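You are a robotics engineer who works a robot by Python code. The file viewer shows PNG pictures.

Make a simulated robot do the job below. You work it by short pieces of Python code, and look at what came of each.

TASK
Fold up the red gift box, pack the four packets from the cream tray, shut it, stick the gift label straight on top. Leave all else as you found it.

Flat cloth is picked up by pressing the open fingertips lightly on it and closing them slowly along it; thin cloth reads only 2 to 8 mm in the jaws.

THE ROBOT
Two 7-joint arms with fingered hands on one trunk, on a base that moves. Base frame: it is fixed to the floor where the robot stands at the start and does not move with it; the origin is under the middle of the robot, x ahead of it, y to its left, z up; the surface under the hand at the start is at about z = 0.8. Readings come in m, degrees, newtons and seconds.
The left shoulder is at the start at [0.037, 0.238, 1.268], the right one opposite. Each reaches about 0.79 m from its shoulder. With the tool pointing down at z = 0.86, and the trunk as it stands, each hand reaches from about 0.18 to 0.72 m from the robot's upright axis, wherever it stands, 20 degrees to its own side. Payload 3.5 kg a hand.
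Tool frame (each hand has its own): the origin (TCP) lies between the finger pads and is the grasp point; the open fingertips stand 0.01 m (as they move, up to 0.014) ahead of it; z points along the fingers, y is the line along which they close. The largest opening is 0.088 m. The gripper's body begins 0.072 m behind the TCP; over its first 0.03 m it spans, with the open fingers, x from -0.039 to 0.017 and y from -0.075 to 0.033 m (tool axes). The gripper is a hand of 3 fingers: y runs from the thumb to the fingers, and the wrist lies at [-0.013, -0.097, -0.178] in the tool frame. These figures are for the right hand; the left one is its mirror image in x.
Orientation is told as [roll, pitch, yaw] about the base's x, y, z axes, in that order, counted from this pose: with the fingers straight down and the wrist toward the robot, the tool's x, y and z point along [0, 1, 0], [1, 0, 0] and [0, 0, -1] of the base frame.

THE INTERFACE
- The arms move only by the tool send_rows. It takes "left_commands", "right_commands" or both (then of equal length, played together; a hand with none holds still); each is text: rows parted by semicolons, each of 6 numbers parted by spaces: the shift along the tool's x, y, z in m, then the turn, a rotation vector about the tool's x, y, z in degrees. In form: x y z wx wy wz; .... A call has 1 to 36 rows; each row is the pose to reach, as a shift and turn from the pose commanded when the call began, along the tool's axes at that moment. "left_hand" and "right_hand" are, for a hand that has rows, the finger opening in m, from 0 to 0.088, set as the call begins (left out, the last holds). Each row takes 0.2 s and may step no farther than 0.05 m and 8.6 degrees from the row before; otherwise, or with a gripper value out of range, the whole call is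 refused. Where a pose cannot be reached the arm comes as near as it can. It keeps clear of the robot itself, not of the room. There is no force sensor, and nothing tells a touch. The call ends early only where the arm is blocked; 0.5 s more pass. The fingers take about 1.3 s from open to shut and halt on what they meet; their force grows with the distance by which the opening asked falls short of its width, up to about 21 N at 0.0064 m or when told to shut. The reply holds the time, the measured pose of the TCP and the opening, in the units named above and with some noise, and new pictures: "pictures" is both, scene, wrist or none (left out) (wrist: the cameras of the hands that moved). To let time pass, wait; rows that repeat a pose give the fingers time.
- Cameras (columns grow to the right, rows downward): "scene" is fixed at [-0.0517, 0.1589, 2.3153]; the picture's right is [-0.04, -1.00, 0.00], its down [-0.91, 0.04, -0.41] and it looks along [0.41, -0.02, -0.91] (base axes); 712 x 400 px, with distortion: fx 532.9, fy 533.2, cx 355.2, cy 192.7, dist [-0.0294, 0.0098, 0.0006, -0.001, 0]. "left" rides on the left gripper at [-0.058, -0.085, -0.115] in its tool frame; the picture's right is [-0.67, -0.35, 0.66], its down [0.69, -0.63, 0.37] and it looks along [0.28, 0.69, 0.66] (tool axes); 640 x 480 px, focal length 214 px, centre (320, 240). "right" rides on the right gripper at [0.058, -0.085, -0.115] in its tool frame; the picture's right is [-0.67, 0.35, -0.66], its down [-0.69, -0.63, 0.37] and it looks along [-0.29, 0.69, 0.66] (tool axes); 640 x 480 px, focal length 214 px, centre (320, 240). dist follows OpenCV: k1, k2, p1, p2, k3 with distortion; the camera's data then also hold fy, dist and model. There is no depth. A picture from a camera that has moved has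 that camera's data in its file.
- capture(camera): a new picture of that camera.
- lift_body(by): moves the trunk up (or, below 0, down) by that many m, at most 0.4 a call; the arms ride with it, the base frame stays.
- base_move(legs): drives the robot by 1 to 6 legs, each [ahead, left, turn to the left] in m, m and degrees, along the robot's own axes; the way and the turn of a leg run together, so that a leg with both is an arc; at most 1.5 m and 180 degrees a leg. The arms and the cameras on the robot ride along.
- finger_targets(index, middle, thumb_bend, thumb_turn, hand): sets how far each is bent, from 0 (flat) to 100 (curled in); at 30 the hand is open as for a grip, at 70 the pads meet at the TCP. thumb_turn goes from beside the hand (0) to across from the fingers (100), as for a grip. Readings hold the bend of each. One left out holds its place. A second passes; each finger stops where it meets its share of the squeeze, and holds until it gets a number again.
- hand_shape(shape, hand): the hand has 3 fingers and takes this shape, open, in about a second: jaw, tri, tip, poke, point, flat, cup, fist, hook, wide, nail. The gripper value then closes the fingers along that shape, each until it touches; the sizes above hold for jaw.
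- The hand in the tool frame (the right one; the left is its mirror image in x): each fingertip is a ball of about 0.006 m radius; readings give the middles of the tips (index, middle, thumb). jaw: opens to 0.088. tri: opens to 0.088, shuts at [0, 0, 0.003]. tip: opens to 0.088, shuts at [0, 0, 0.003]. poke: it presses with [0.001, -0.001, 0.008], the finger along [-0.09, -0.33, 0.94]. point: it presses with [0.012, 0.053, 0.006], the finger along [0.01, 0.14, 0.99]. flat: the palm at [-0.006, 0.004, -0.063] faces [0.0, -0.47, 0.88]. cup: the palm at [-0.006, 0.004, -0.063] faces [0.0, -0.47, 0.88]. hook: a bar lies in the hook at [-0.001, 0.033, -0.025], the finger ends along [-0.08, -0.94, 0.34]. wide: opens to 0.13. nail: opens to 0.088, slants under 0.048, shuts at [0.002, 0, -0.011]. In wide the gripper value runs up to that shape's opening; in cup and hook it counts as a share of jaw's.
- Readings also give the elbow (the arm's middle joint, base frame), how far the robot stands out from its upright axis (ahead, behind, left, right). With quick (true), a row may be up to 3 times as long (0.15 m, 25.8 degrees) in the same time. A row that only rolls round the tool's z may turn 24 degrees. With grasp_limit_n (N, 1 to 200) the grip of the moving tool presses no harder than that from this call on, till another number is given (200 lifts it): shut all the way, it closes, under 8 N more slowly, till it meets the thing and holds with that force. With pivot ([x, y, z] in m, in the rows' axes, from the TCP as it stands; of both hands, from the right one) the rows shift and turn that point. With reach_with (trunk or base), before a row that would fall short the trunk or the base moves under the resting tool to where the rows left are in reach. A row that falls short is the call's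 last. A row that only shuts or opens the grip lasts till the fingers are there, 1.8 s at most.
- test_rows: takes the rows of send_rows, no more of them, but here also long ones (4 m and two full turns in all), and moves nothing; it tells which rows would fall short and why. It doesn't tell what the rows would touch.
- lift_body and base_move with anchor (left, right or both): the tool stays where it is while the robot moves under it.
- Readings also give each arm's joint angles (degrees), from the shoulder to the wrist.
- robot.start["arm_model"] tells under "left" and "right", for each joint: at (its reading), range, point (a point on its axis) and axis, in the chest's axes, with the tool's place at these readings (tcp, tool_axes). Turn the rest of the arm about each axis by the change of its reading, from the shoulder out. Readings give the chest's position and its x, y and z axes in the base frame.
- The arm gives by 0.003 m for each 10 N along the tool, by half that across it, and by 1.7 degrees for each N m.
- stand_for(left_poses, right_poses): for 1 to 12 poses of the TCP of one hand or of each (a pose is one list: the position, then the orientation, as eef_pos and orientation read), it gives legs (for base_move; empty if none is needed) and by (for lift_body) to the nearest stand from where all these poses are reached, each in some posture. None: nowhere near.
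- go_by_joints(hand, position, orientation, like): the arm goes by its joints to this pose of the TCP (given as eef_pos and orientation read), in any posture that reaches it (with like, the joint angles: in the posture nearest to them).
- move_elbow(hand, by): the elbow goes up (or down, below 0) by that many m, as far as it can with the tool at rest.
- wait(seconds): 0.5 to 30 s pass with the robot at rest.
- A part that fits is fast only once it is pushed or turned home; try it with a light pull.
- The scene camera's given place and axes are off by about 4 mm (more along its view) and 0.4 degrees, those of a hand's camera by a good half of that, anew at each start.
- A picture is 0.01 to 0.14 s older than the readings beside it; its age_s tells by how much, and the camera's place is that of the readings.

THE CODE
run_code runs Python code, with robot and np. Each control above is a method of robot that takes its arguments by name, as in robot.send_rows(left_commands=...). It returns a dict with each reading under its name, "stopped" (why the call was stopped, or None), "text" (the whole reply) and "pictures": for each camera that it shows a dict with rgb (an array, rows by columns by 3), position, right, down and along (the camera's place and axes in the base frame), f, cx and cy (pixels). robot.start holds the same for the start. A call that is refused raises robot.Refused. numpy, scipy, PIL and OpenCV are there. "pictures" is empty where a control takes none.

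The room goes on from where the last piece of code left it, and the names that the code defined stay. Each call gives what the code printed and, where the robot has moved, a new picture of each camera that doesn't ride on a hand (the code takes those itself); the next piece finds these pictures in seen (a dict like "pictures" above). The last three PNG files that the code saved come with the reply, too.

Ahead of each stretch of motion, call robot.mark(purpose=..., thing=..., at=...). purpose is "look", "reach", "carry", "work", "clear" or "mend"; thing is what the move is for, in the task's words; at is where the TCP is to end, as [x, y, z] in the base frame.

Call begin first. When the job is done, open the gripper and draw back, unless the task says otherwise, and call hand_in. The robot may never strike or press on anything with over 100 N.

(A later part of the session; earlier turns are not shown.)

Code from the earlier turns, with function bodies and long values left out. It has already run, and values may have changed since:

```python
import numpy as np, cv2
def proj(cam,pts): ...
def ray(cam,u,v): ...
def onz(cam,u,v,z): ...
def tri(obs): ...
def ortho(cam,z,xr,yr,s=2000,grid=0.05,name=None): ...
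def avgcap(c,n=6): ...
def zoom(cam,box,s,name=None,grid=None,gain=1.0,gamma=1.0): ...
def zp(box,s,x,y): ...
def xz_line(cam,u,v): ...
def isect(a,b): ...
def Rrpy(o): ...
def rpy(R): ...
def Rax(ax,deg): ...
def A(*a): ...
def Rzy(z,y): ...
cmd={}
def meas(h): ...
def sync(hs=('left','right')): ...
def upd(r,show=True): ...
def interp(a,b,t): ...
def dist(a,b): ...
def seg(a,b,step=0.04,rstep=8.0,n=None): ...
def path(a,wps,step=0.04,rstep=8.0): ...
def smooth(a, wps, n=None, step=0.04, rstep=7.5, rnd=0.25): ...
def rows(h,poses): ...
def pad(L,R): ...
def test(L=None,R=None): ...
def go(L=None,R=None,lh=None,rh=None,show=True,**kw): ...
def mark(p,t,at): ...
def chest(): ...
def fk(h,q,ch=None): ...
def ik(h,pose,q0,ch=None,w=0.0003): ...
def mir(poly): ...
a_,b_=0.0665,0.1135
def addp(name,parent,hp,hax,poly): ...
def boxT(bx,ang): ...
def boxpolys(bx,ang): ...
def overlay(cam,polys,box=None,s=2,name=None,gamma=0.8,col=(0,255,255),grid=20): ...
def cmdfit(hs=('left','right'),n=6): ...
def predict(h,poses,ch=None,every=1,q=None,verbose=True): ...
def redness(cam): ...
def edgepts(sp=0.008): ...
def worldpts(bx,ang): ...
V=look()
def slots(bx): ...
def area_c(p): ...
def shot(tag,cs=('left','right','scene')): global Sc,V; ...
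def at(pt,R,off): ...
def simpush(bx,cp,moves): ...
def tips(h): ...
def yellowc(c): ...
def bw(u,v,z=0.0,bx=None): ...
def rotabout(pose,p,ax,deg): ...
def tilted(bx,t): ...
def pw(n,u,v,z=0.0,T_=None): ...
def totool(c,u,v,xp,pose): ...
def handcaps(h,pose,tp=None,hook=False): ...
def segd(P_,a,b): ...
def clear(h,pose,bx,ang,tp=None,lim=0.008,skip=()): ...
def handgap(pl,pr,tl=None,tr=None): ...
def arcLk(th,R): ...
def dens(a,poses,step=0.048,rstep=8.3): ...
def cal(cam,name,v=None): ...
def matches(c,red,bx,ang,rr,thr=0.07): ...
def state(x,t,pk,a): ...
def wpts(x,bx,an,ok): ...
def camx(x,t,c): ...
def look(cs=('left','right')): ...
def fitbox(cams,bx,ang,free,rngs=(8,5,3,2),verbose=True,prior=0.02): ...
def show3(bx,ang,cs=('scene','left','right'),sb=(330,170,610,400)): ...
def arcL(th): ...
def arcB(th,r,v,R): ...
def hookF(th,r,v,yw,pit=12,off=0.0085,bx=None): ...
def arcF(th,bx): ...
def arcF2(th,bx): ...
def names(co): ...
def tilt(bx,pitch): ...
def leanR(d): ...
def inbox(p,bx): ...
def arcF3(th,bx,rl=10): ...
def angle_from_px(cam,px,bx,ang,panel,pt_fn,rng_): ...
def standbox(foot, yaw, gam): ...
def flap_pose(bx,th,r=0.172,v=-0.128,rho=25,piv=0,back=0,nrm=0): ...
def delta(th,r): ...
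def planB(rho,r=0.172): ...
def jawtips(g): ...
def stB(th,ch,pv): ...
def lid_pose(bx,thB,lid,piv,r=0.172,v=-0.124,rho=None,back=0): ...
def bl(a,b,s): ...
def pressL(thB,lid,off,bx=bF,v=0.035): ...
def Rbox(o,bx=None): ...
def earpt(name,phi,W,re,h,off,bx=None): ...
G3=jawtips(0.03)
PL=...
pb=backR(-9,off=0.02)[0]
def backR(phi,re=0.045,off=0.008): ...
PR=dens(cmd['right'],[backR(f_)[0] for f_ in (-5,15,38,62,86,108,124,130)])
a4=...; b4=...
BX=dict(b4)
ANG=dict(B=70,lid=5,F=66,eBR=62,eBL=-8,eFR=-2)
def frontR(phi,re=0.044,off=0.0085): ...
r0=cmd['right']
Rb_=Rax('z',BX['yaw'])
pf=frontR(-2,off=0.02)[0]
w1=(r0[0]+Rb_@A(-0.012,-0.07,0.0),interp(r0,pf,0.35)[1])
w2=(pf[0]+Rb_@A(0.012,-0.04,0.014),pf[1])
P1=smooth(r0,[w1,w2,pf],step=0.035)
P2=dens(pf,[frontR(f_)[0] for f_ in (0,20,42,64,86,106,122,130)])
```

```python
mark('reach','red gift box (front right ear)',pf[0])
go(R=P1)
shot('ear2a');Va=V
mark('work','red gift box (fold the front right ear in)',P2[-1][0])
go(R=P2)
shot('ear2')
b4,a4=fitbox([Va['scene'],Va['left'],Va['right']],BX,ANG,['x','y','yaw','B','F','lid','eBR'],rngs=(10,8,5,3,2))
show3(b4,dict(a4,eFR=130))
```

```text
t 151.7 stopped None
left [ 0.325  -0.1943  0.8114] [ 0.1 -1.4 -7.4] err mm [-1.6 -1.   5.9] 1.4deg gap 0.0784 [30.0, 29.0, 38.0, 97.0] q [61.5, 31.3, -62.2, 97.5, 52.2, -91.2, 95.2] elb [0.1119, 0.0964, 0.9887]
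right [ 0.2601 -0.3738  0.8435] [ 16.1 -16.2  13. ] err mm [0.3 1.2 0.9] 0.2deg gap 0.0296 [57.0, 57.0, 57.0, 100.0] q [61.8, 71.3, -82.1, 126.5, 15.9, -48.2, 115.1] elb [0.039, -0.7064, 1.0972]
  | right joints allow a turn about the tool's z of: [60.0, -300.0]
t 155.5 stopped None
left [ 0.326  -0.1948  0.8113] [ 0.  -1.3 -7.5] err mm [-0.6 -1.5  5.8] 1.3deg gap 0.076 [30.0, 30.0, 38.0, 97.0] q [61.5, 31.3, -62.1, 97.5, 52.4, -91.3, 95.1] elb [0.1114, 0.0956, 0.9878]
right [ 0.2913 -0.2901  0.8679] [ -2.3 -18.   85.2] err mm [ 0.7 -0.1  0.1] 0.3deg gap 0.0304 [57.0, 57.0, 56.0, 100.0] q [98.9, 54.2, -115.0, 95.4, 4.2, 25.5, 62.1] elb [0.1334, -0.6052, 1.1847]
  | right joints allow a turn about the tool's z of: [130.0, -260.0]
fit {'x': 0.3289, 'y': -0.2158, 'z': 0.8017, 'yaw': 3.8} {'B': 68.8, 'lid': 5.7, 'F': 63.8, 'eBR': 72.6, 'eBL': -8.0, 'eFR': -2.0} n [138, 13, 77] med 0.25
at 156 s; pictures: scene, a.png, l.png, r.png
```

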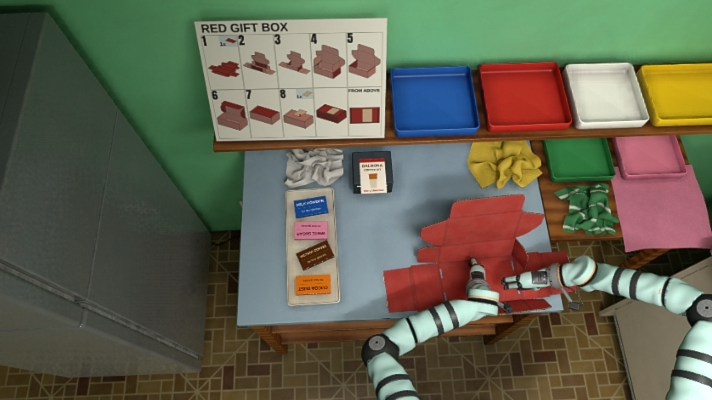

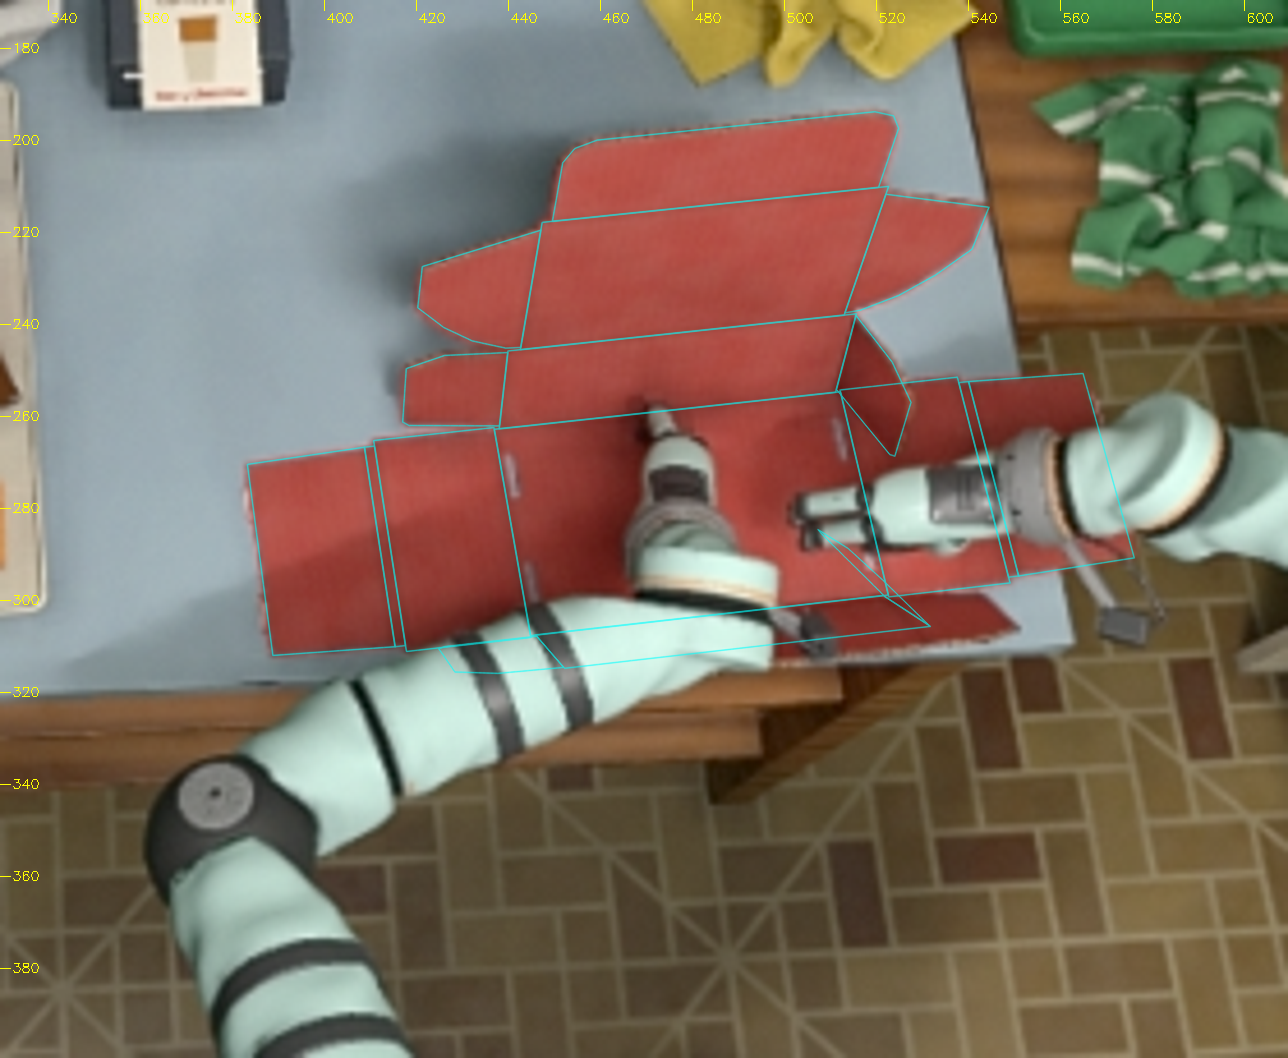

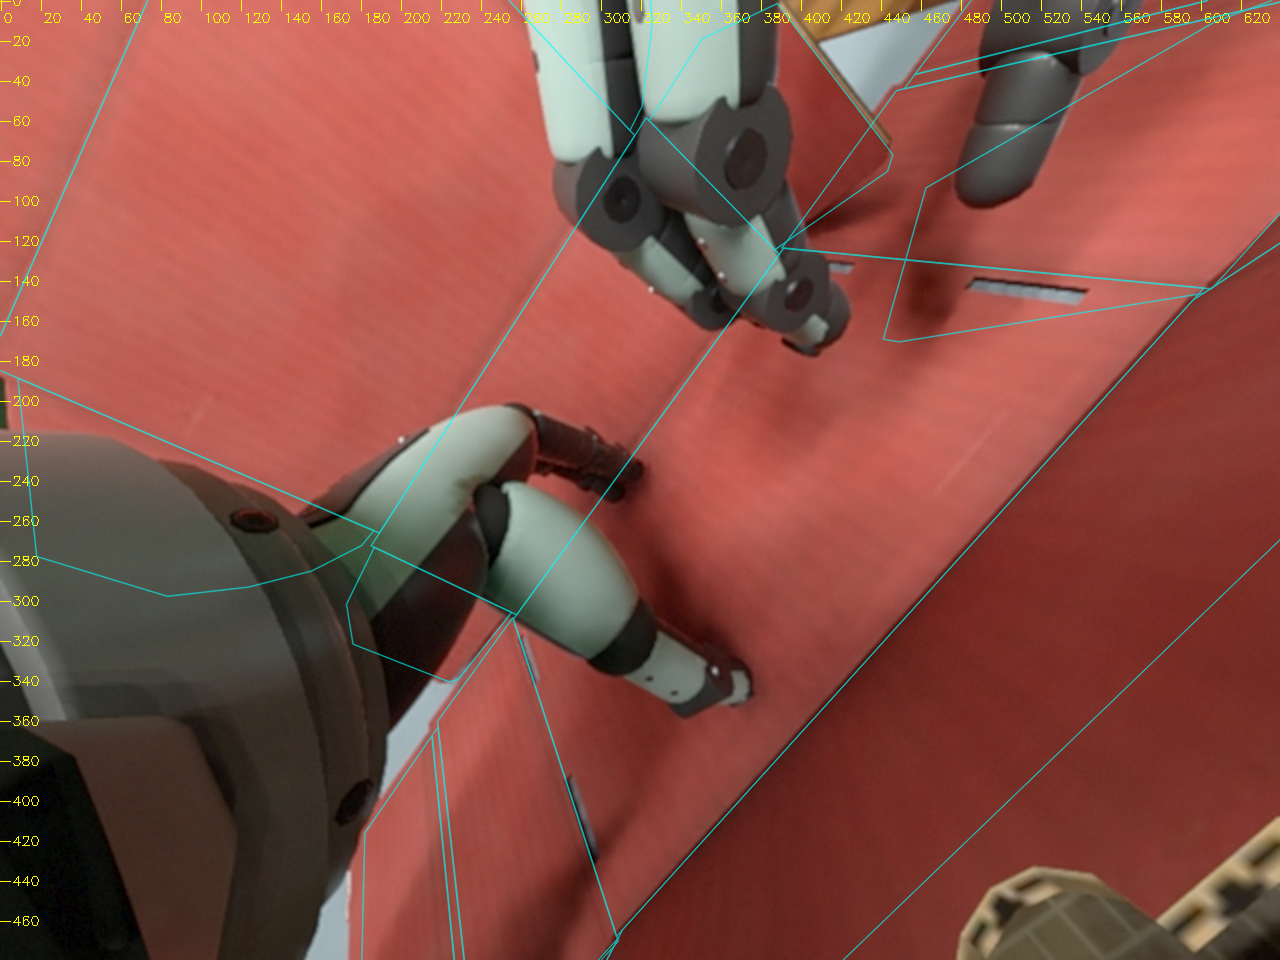

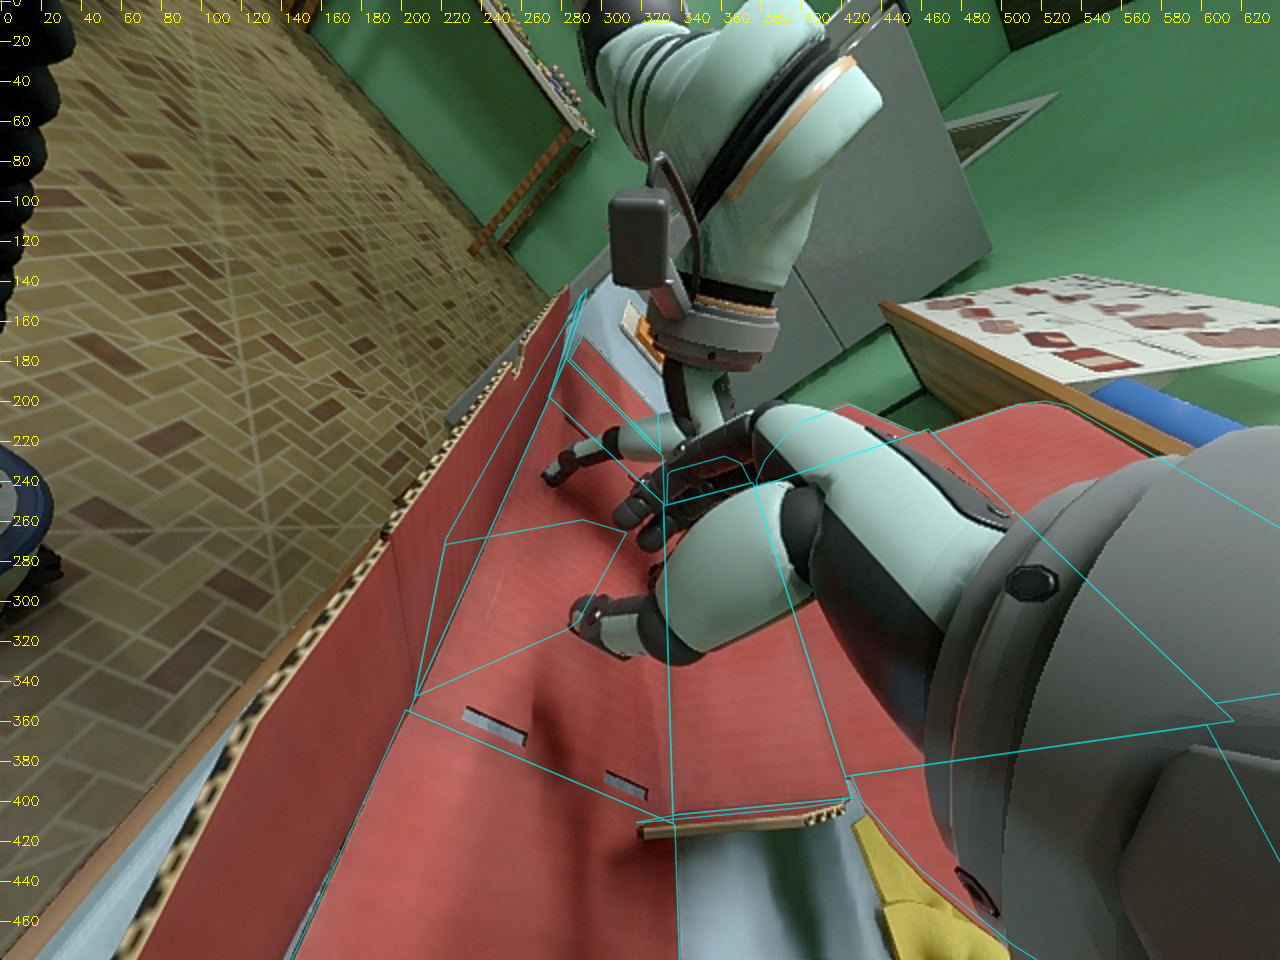

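```python
overlay(Va['right'],boxpolys(b4,a4),None,2,'r.png',gamma=0.7)
overlay(Va['scene'],boxpolys(b4,a4),(430,220,610,370),7,'a.png')
b5,a5=fitbox([V['scene'],V['left'],V['right']],b4,dict(a4,F=52,eFR=0),['x','y','yaw','B','F','eFR','eBR'],rngs=(10,8,5,3,2))
overlay(V['right'],boxpolys(b5,a5),None,2,'l.png',gamma=0.7)
```

```text
fit {'x': 0.3291, 'y': -0.2144, 'z': 0.8017, 'yaw': 3.8} {'B': 68.9, 'lid': 5.7, 'F': 56.4, 'eBR': 70.5, 'eBL': -8.0, 'eFR': -3.5} n [160, 14, 72] med 0.29
at 156 s; pictures: r.png, a.png, l.png
```

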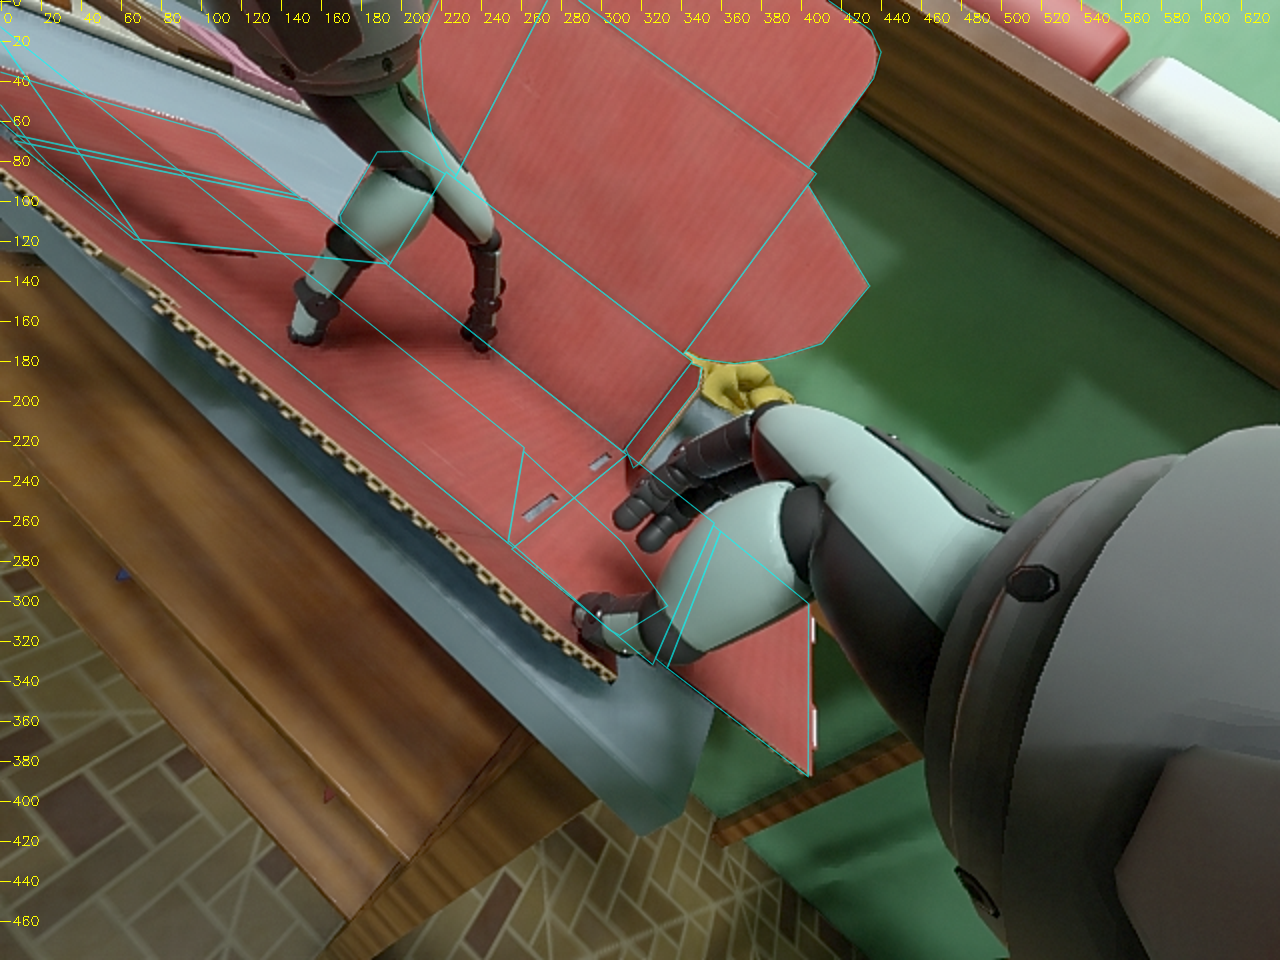

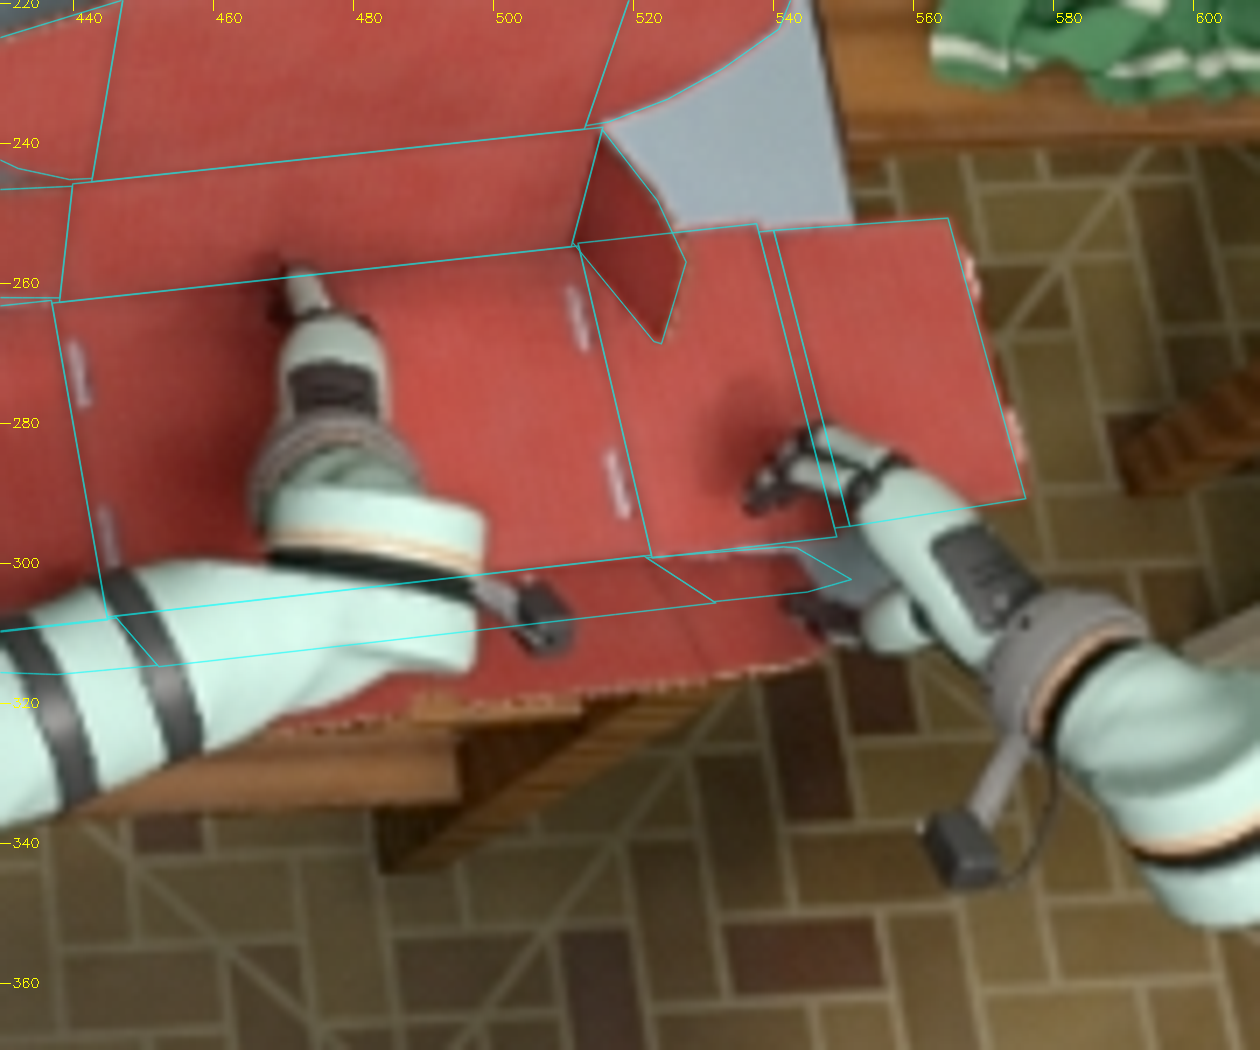

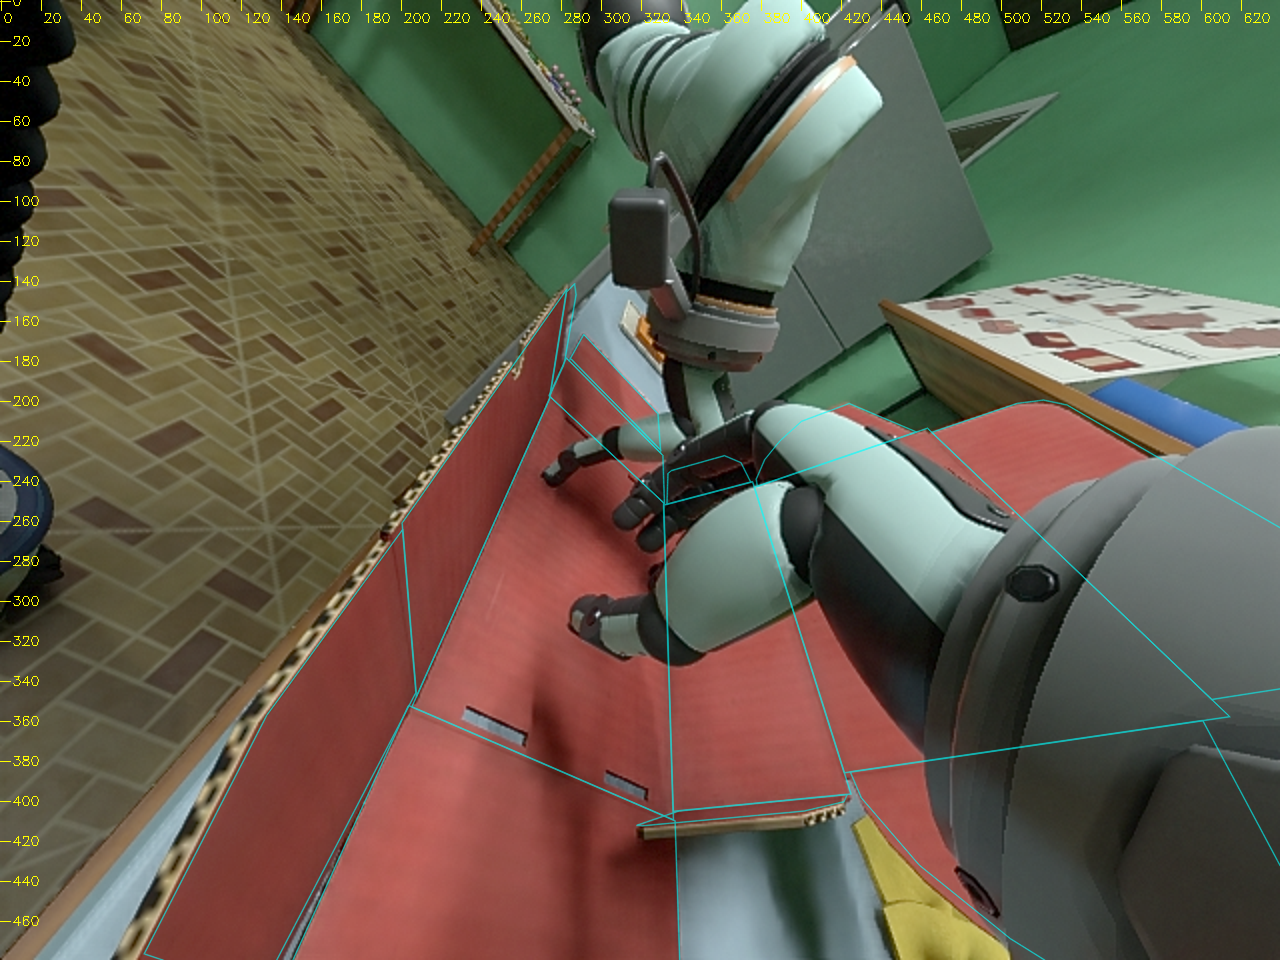

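```python
BX=dict(b5);ANG=dict(B=69,lid=5,F=55,eBR=71,eBL=-8,eFR=-2)
def Rlean(lean,pit,yw=90,bx=None): return Rax('z',(bx or BX)['yaw'])@Rax('y',-lean)@Rrpy([0,pit,yw])
def wallF(th,off=0.0085,r=0.055,v=-0.104):
    t=np.radians(th)
    return at(bw(-a_-r*np.cos(t)-off*np.sin(t),v,r*np.sin(t)-off*np.cos(t),BX),Rlean(np.interp(th,[55,98],[30,8]),-26),G3[1])
def frontR2(phi,re=0.044,off=0.0085,W=None):
    W=W or np.interp(phi,[0,20,60,90,125],[66,70,68,65,63])
    return at(earpt('eFR',phi,W,re,0.040,off),Rlean(np.interp(phi,[0,90],[24,8]),np.interp(phi,[0,130],[-24,-32])),G3[1]),W
r0=cmd['right']
over=wallF(55,0.028,0.098);dn=wallF(55,0.022)
w1=(r0[0]+A(-0.008,-0.02,0.03),interp(r0,over,0.2)[1])
P1=smooth(r0,[w1,over],step=0.03)+dens(over,[interp(over,dn,0.5),dn])
for p in P1: print(p[0].round(3),clear('right',p,BX,ANG,G3,lim=0.012),'|',np.round(handgap(cmd['left'],p,None,G3)[0],3))
for th in (55,70,85,98):
    p=wallF(th);print(th,p[0].round(3),clear('right',p,BX,dict(ANG,F=th),G3),'|',np.round(handgap(cmd['left'],p,None,G3)[0],3),clear('left',meas('left'),BX,dict(ANG,F=th),skip=('base',)))
for phi in (0,20,45,70,90,110,130):
    p,W=frontR2(phi);print(phi,p[0].round(3),clear('right',p,BX,dict(ANG,F=W,eFR=phi),G3),'|',np.round(handgap(cmd['left'],p,None,G3)[0],3))
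P2=dens(P1[-1],[wallF(t) for t in (62,80,98)]+[interp(wallF(80,0.012),frontR2(0,off=0.014)[0],0.45),frontR2(0,off=0.013)[0]])
P3=dens(P2[-1],[frontR2(f_)[0] for f_ in (15,38,62,86,108,124,130)])
print(test(R=P1+P2+P3)[:60]);o=predict('right',P1+P2+P3)
```

```text
[ 0.287 -0.299  0.881]  | 0.031
[ 0.269 -0.314  0.889]  | 0.032
[ 0.245 -0.325  0.881]  | 0.039
[ 0.221 -0.335  0.872] thumb3/eFR:-5 index3/F:5 middle3/F:6 | 0.054
[ 0.197 -0.345  0.862]  | 0.071
[ 0.186 -0.349  0.858]  | 0.081
[ 0.201 -0.348  0.842]  | 0.084
[ 0.216 -0.347  0.826] middle2/F:10 middle2/eFR:11 thumb3/TABLE:11 | 0.088
55 [ 0.227 -0.347  0.833] middle2/F:-3 middle2/eFR:-2 middle3/F:-1 middle3/eFR:1 middle1/F:7 thumb2/eFR:7 | 0.081 thumb3/TABLE:2 middle3/TABLE:3 index3/TABLE:4
70 [ 0.238 -0.346  0.843] middle2/F:0 middle2/eFR:1 middle3/F:1 middle3/eFR:2 thumb3/eFR:8 | 0.075 thumb3/TABLE:2 middle3/TABLE:3 index3/TABLE:4
85 [ 0.25  -0.345  0.849] middle3/F:1 middle2/F:2 middle2/eFR:3 middle3/eFR:3 thumb3/eFR:6 | 0.07 thumb3/TABLE:2 middle3/TABLE:3 index3/TABLE:4
98 [ 0.262 -0.344  0.852] middle3/F:1 middle3/eFR:3 thumb3/eFR:3 middle2/F:4 middle2/eFR:5 | 0.069 thumb3/TABLE:2 middle3/TABLE:3 index3/TABLE:4 thumb1/F:4 thumb2/F:6
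0 [ 0.244 -0.396  0.828] middle2/eFR:-1 middle3/eFR:1 middle1/eFR:4 | 0.126
20 [ 0.26  -0.395  0.835] middle2/eFR:0 middle3/eFR:1 middle1/eFR:5 | 0.123
45 [ 0.275 -0.387  0.841] middle2/eFR:0 middle3/eFR:1 middle1/eFR:6 | 0.115
70 [ 0.285 -0.372  0.847] middle2/eFR:1 middle3/eFR:2 index2/eFR:4 index3/eFR:5 | 0.102
90 [ 0.287 -0.357  0.85 ] index2/eFR:0 index3/eFR:1 middle3/eFR:2 middle2/eFR:3 index1/eFR:8 | 0.089
110 [ 0.285 -0.342  0.85 ] index2/eFR:-3 index3/eFR:-3 middle3/eFR:2 middle2/eFR:5 index1/eFR:7 | 0.075
130 [ 0.279 -0.327  0.847] index3/eFR:-7 index2/eFR:-5 middle3/eFR:2 index1/eFR:5 middle2/eFR:7 | 0.062
every row is in reach
right fingertips at the last pose, as 
right max err 0.0mm 0.0deg elbow z min 1.093 end [ 0.104 -0.651  1.111] wrist z 0.934 1.021 q [ 78.  59. -98.  87.  -7.  49.  39.]
at 158 s; pictures: scene
```

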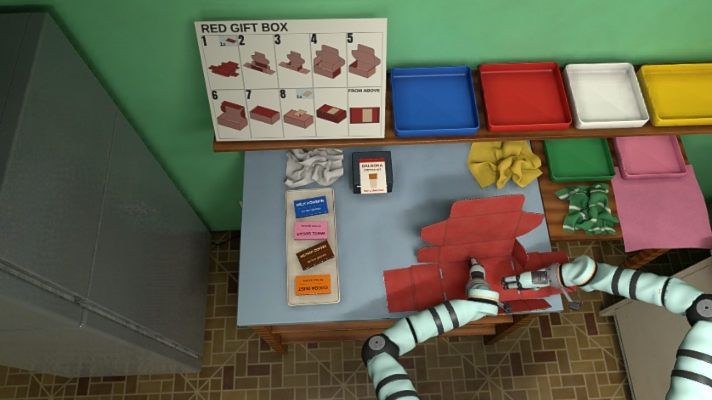

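```python
over=wallF(55,0.032,0.112);dn=wallF(55,0.024)
w1=(r0[0]+A(-0.005,-0.03,0.042),interp(r0,over,0.2)[1])
w2=(over[0]+A(0.025,0,0.036),interp(r0,over,0.8)[1])
P1=smooth(r0,[w1,w2,over,dn],step=0.03)
for p in P1: print(p[0].round(3),clear('right',p,BX,ANG,G3,lim=0.014),'|',np.round(handgap(cmd['left'],p,None,G3)[0],3))
P2=dens(P1[-1],[wallF(t) for t in (60,80,98,98)])
P2b=dens(P2[-1],[interp(wallF(78,0.014),frontR2(0,off=0.016)[0],0.4),frontR2(0,off=0.016)[0]])
mark('mend','red gift box (set the front wall back up)',P2[-1][0])
go(R=P1+P2+P2b)
shot('ear3')
b4,a4=fitbox([V['scene'],V['left'],V['right']],BX,dict(ANG,F=62),['x','y','yaw','B','F','eFR','eBR'],rngs=(10,8,5,3,2))
show3(b4,a4)
```

```text
[ 0.289 -0.3    0.881]  | 0.034
[ 0.28  -0.316  0.901]  | 0.042
[ 0.257 -0.33   0.907]  | 0.044
[ 0.231 -0.339  0.905]  | 0.048
[ 0.206 -0.347  0.898]  | 0.061
[ 0.185 -0.35   0.881]  | 0.073
[ 0.188 -0.349  0.855]  | 0.082
[ 0.206 -0.348  0.834]  | 0.087
[ 0.214 -0.347  0.825] thumb3/TABLE:11 middle2/F:12 middle2/eFR:13 | 0.089
t 163.1 stopped None
left [ 0.3271 -0.1948  0.8119] [ 0.1 -1.1 -7.5] err mm [ 0.5 -1.5  6.4] 1.1deg gap 0.0758 [30.0, 30.0, 38.0, 97.0] q [61.6, 31.3, -62.1, 97.3, 52.5, -91.2, 95.0] elb [0.1114, 0.0956, 0.9878]
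right [ 0.2384 -0.3945  0.8256] [-25.8 -21.7 103.8] err mm [1.7 2.  0.9] 0.3deg gap 0.0303 [57.0, 57.0, 56.0, 100.0] q [70.3, 74.4, -95.7, 104.8, -6.8, 32.7, 24.6] elb [0.0427, -0.7081, 1.1228]
  | right joints allow a turn about the tool's z of: [150.0, -190.0]
fit {'x': 0.3282, 'y': -0.2162, 'z': 0.8017, 'yaw': 3.8} {'B': 68.9, 'lid': 5.0, 'F': 72.1, 'eBR': 73.3, 'eBL': -8.0, 'eFR': -9.2} n [159, 4, 150] med 0.44
at 164 s; pictures: scene, a.png, l.png, r.png
```

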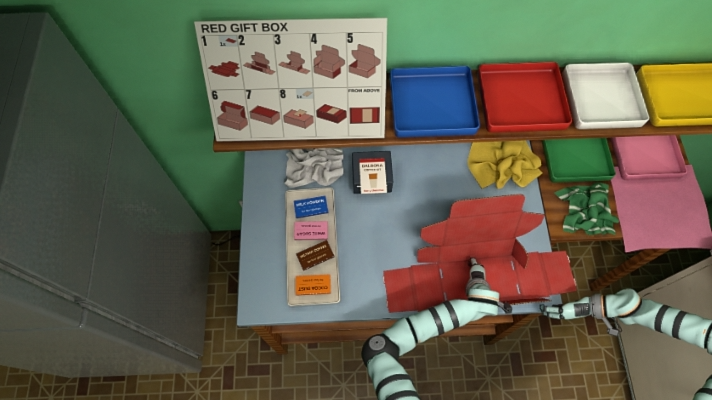

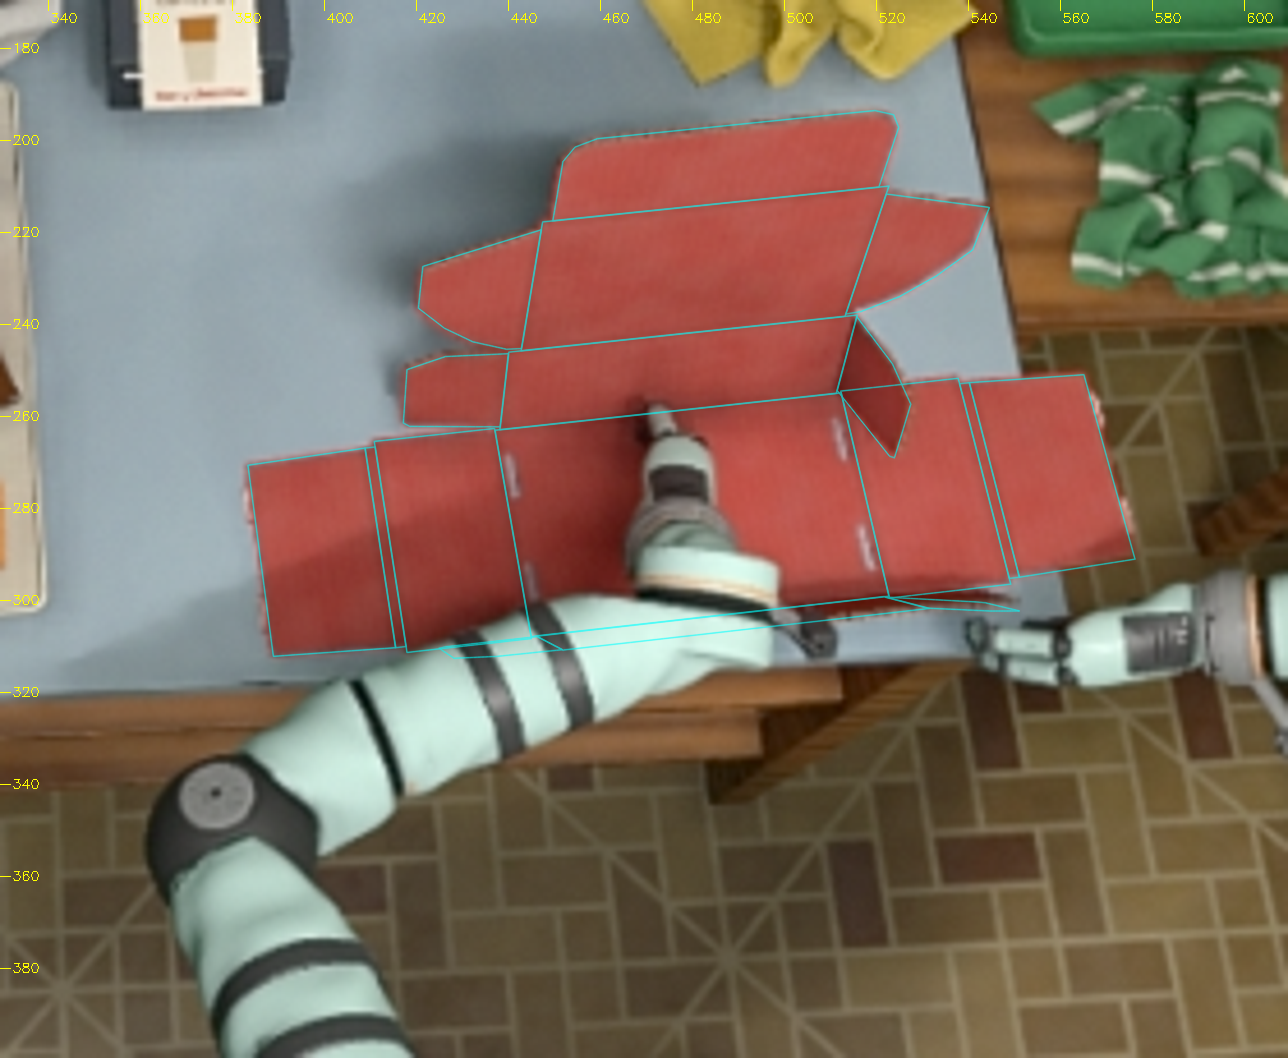

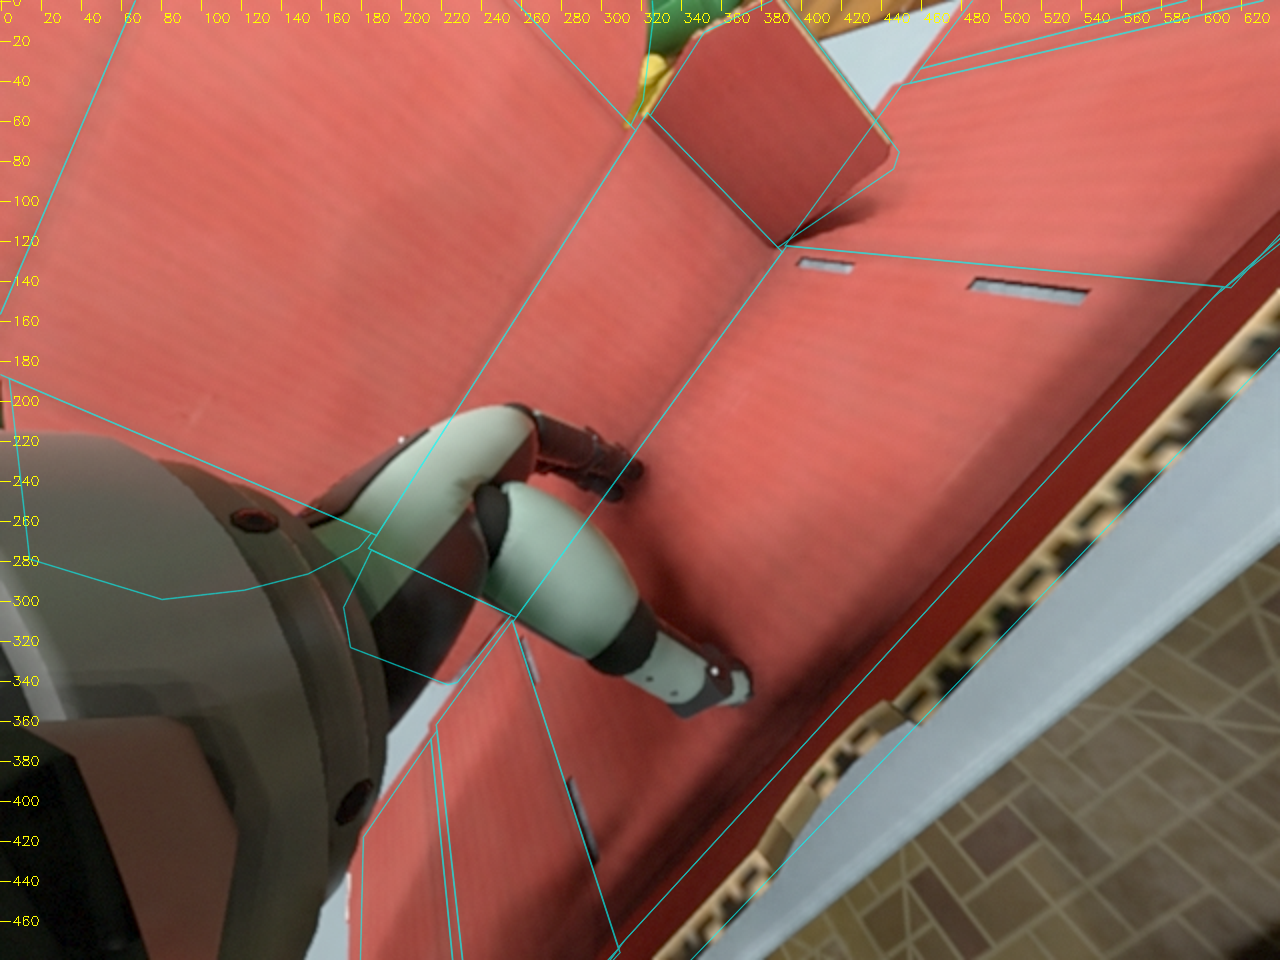

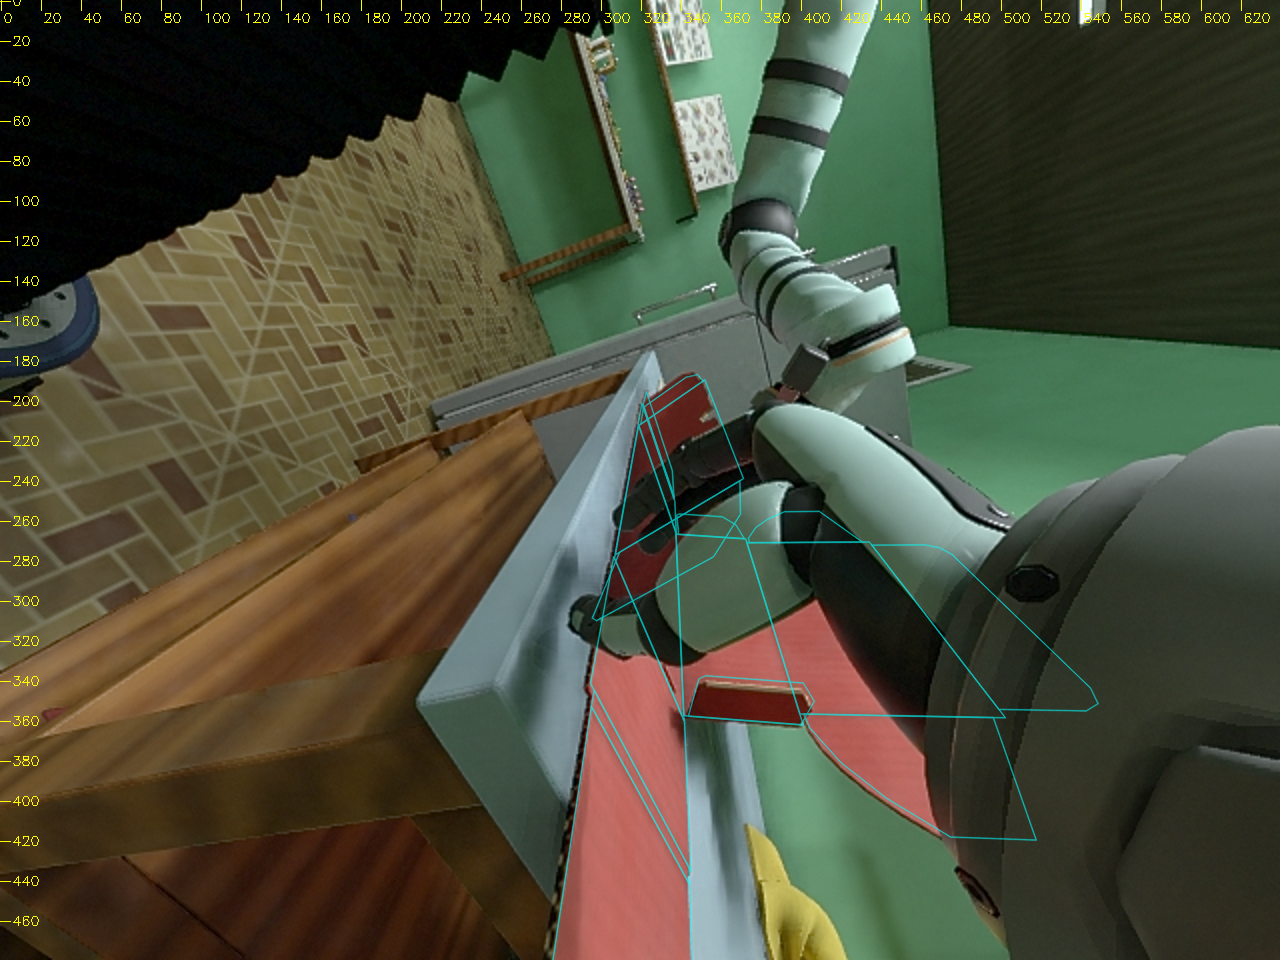

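```python
BX=dict(b4);ANG=dict(B=69,lid=5,F=73,eBR=72,eBL=-8,eFR=-2)
def frontR2(phi,re=0.044,off=0.0085,W=None):
    W=W or np.interp(phi,[0,20,60,90,125],[73,77,76,74,72])
    return at(earpt('eFR',phi,W,re,0.040,off),Rlean(np.interp(phi,[0,90],[22,6]),np.interp(phi,[0,130],[-24,-32])),G3[1]),W
P3=dens(cmd['right'],[frontR2(f_)[0] for f_ in (0,20,42,65,88,108,120,124)])
for p in P3: print(p[0].round(3),clear('right',p,BX,dict(ANG,eFR=150),G3))
mark('work','red gift box (fold the front right ear in)',P3[-1][0])
go(R=P3)
shot('ear4')
b4,a4=fitbox([V['scene'],V['left'],V['right']],BX,dict(ANG,eFR=130),['x','y','yaw','B','F','eFR','eBR'],rngs=(10,8,5,3,2))
show3(b4,a4)
```

```text
[ 0.247 -0.398  0.831] 
[ 0.264 -0.397  0.835] 
[ 0.279 -0.39   0.839] 
[ 0.289 -0.377  0.843] 
[ 0.294 -0.36   0.845] 
[ 0.293 -0.344  0.846] 
[ 0.289 -0.335  0.845] 
[ 0.288 -0.332  0.845] index3/eFR:7 index2/eFR:8
t 165.8 stopped None
left [ 0.3283 -0.1942  0.8124] [ 0.2 -0.6 -7.1] err mm [ 1.7 -0.9  6.9] 0.7deg gap 0.0762 [30.0, 29.0, 38.0, 98.0] q [61.9, 31.4, -61.8, 96.9, 53.5, -91.7, 94.9] elb [0.1134, 0.0953, 0.9934]
right [ 0.2861 -0.3316  0.8457] [ -6.7 -31.5  97.6] err mm [-1.8  0.8  0.7] 0.4deg gap 0.0315 [57.0, 51.0, 56.0, 100.0] q [79.7, 57.8, -99.8, 83.5, -8.3, 52.6, 40.7] elb [0.1094, -0.6423, 1.1158]
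  | right joints allow a turn about the tool's z of: [150.0, -230.0]
fit {'x': 0.3408, 'y': -0.205, 'z': 0.8017, 'yaw': 9.8} {'B': 69.4, 'lid': 5.0, 'F': 90.5, 'eBR': 49.7, 'eBL': -8.0, 'eFR': 181.4} n [152, 91, 121] med 0.45
at 166 s; pictures: scene, a.png, l.png, r.png
```

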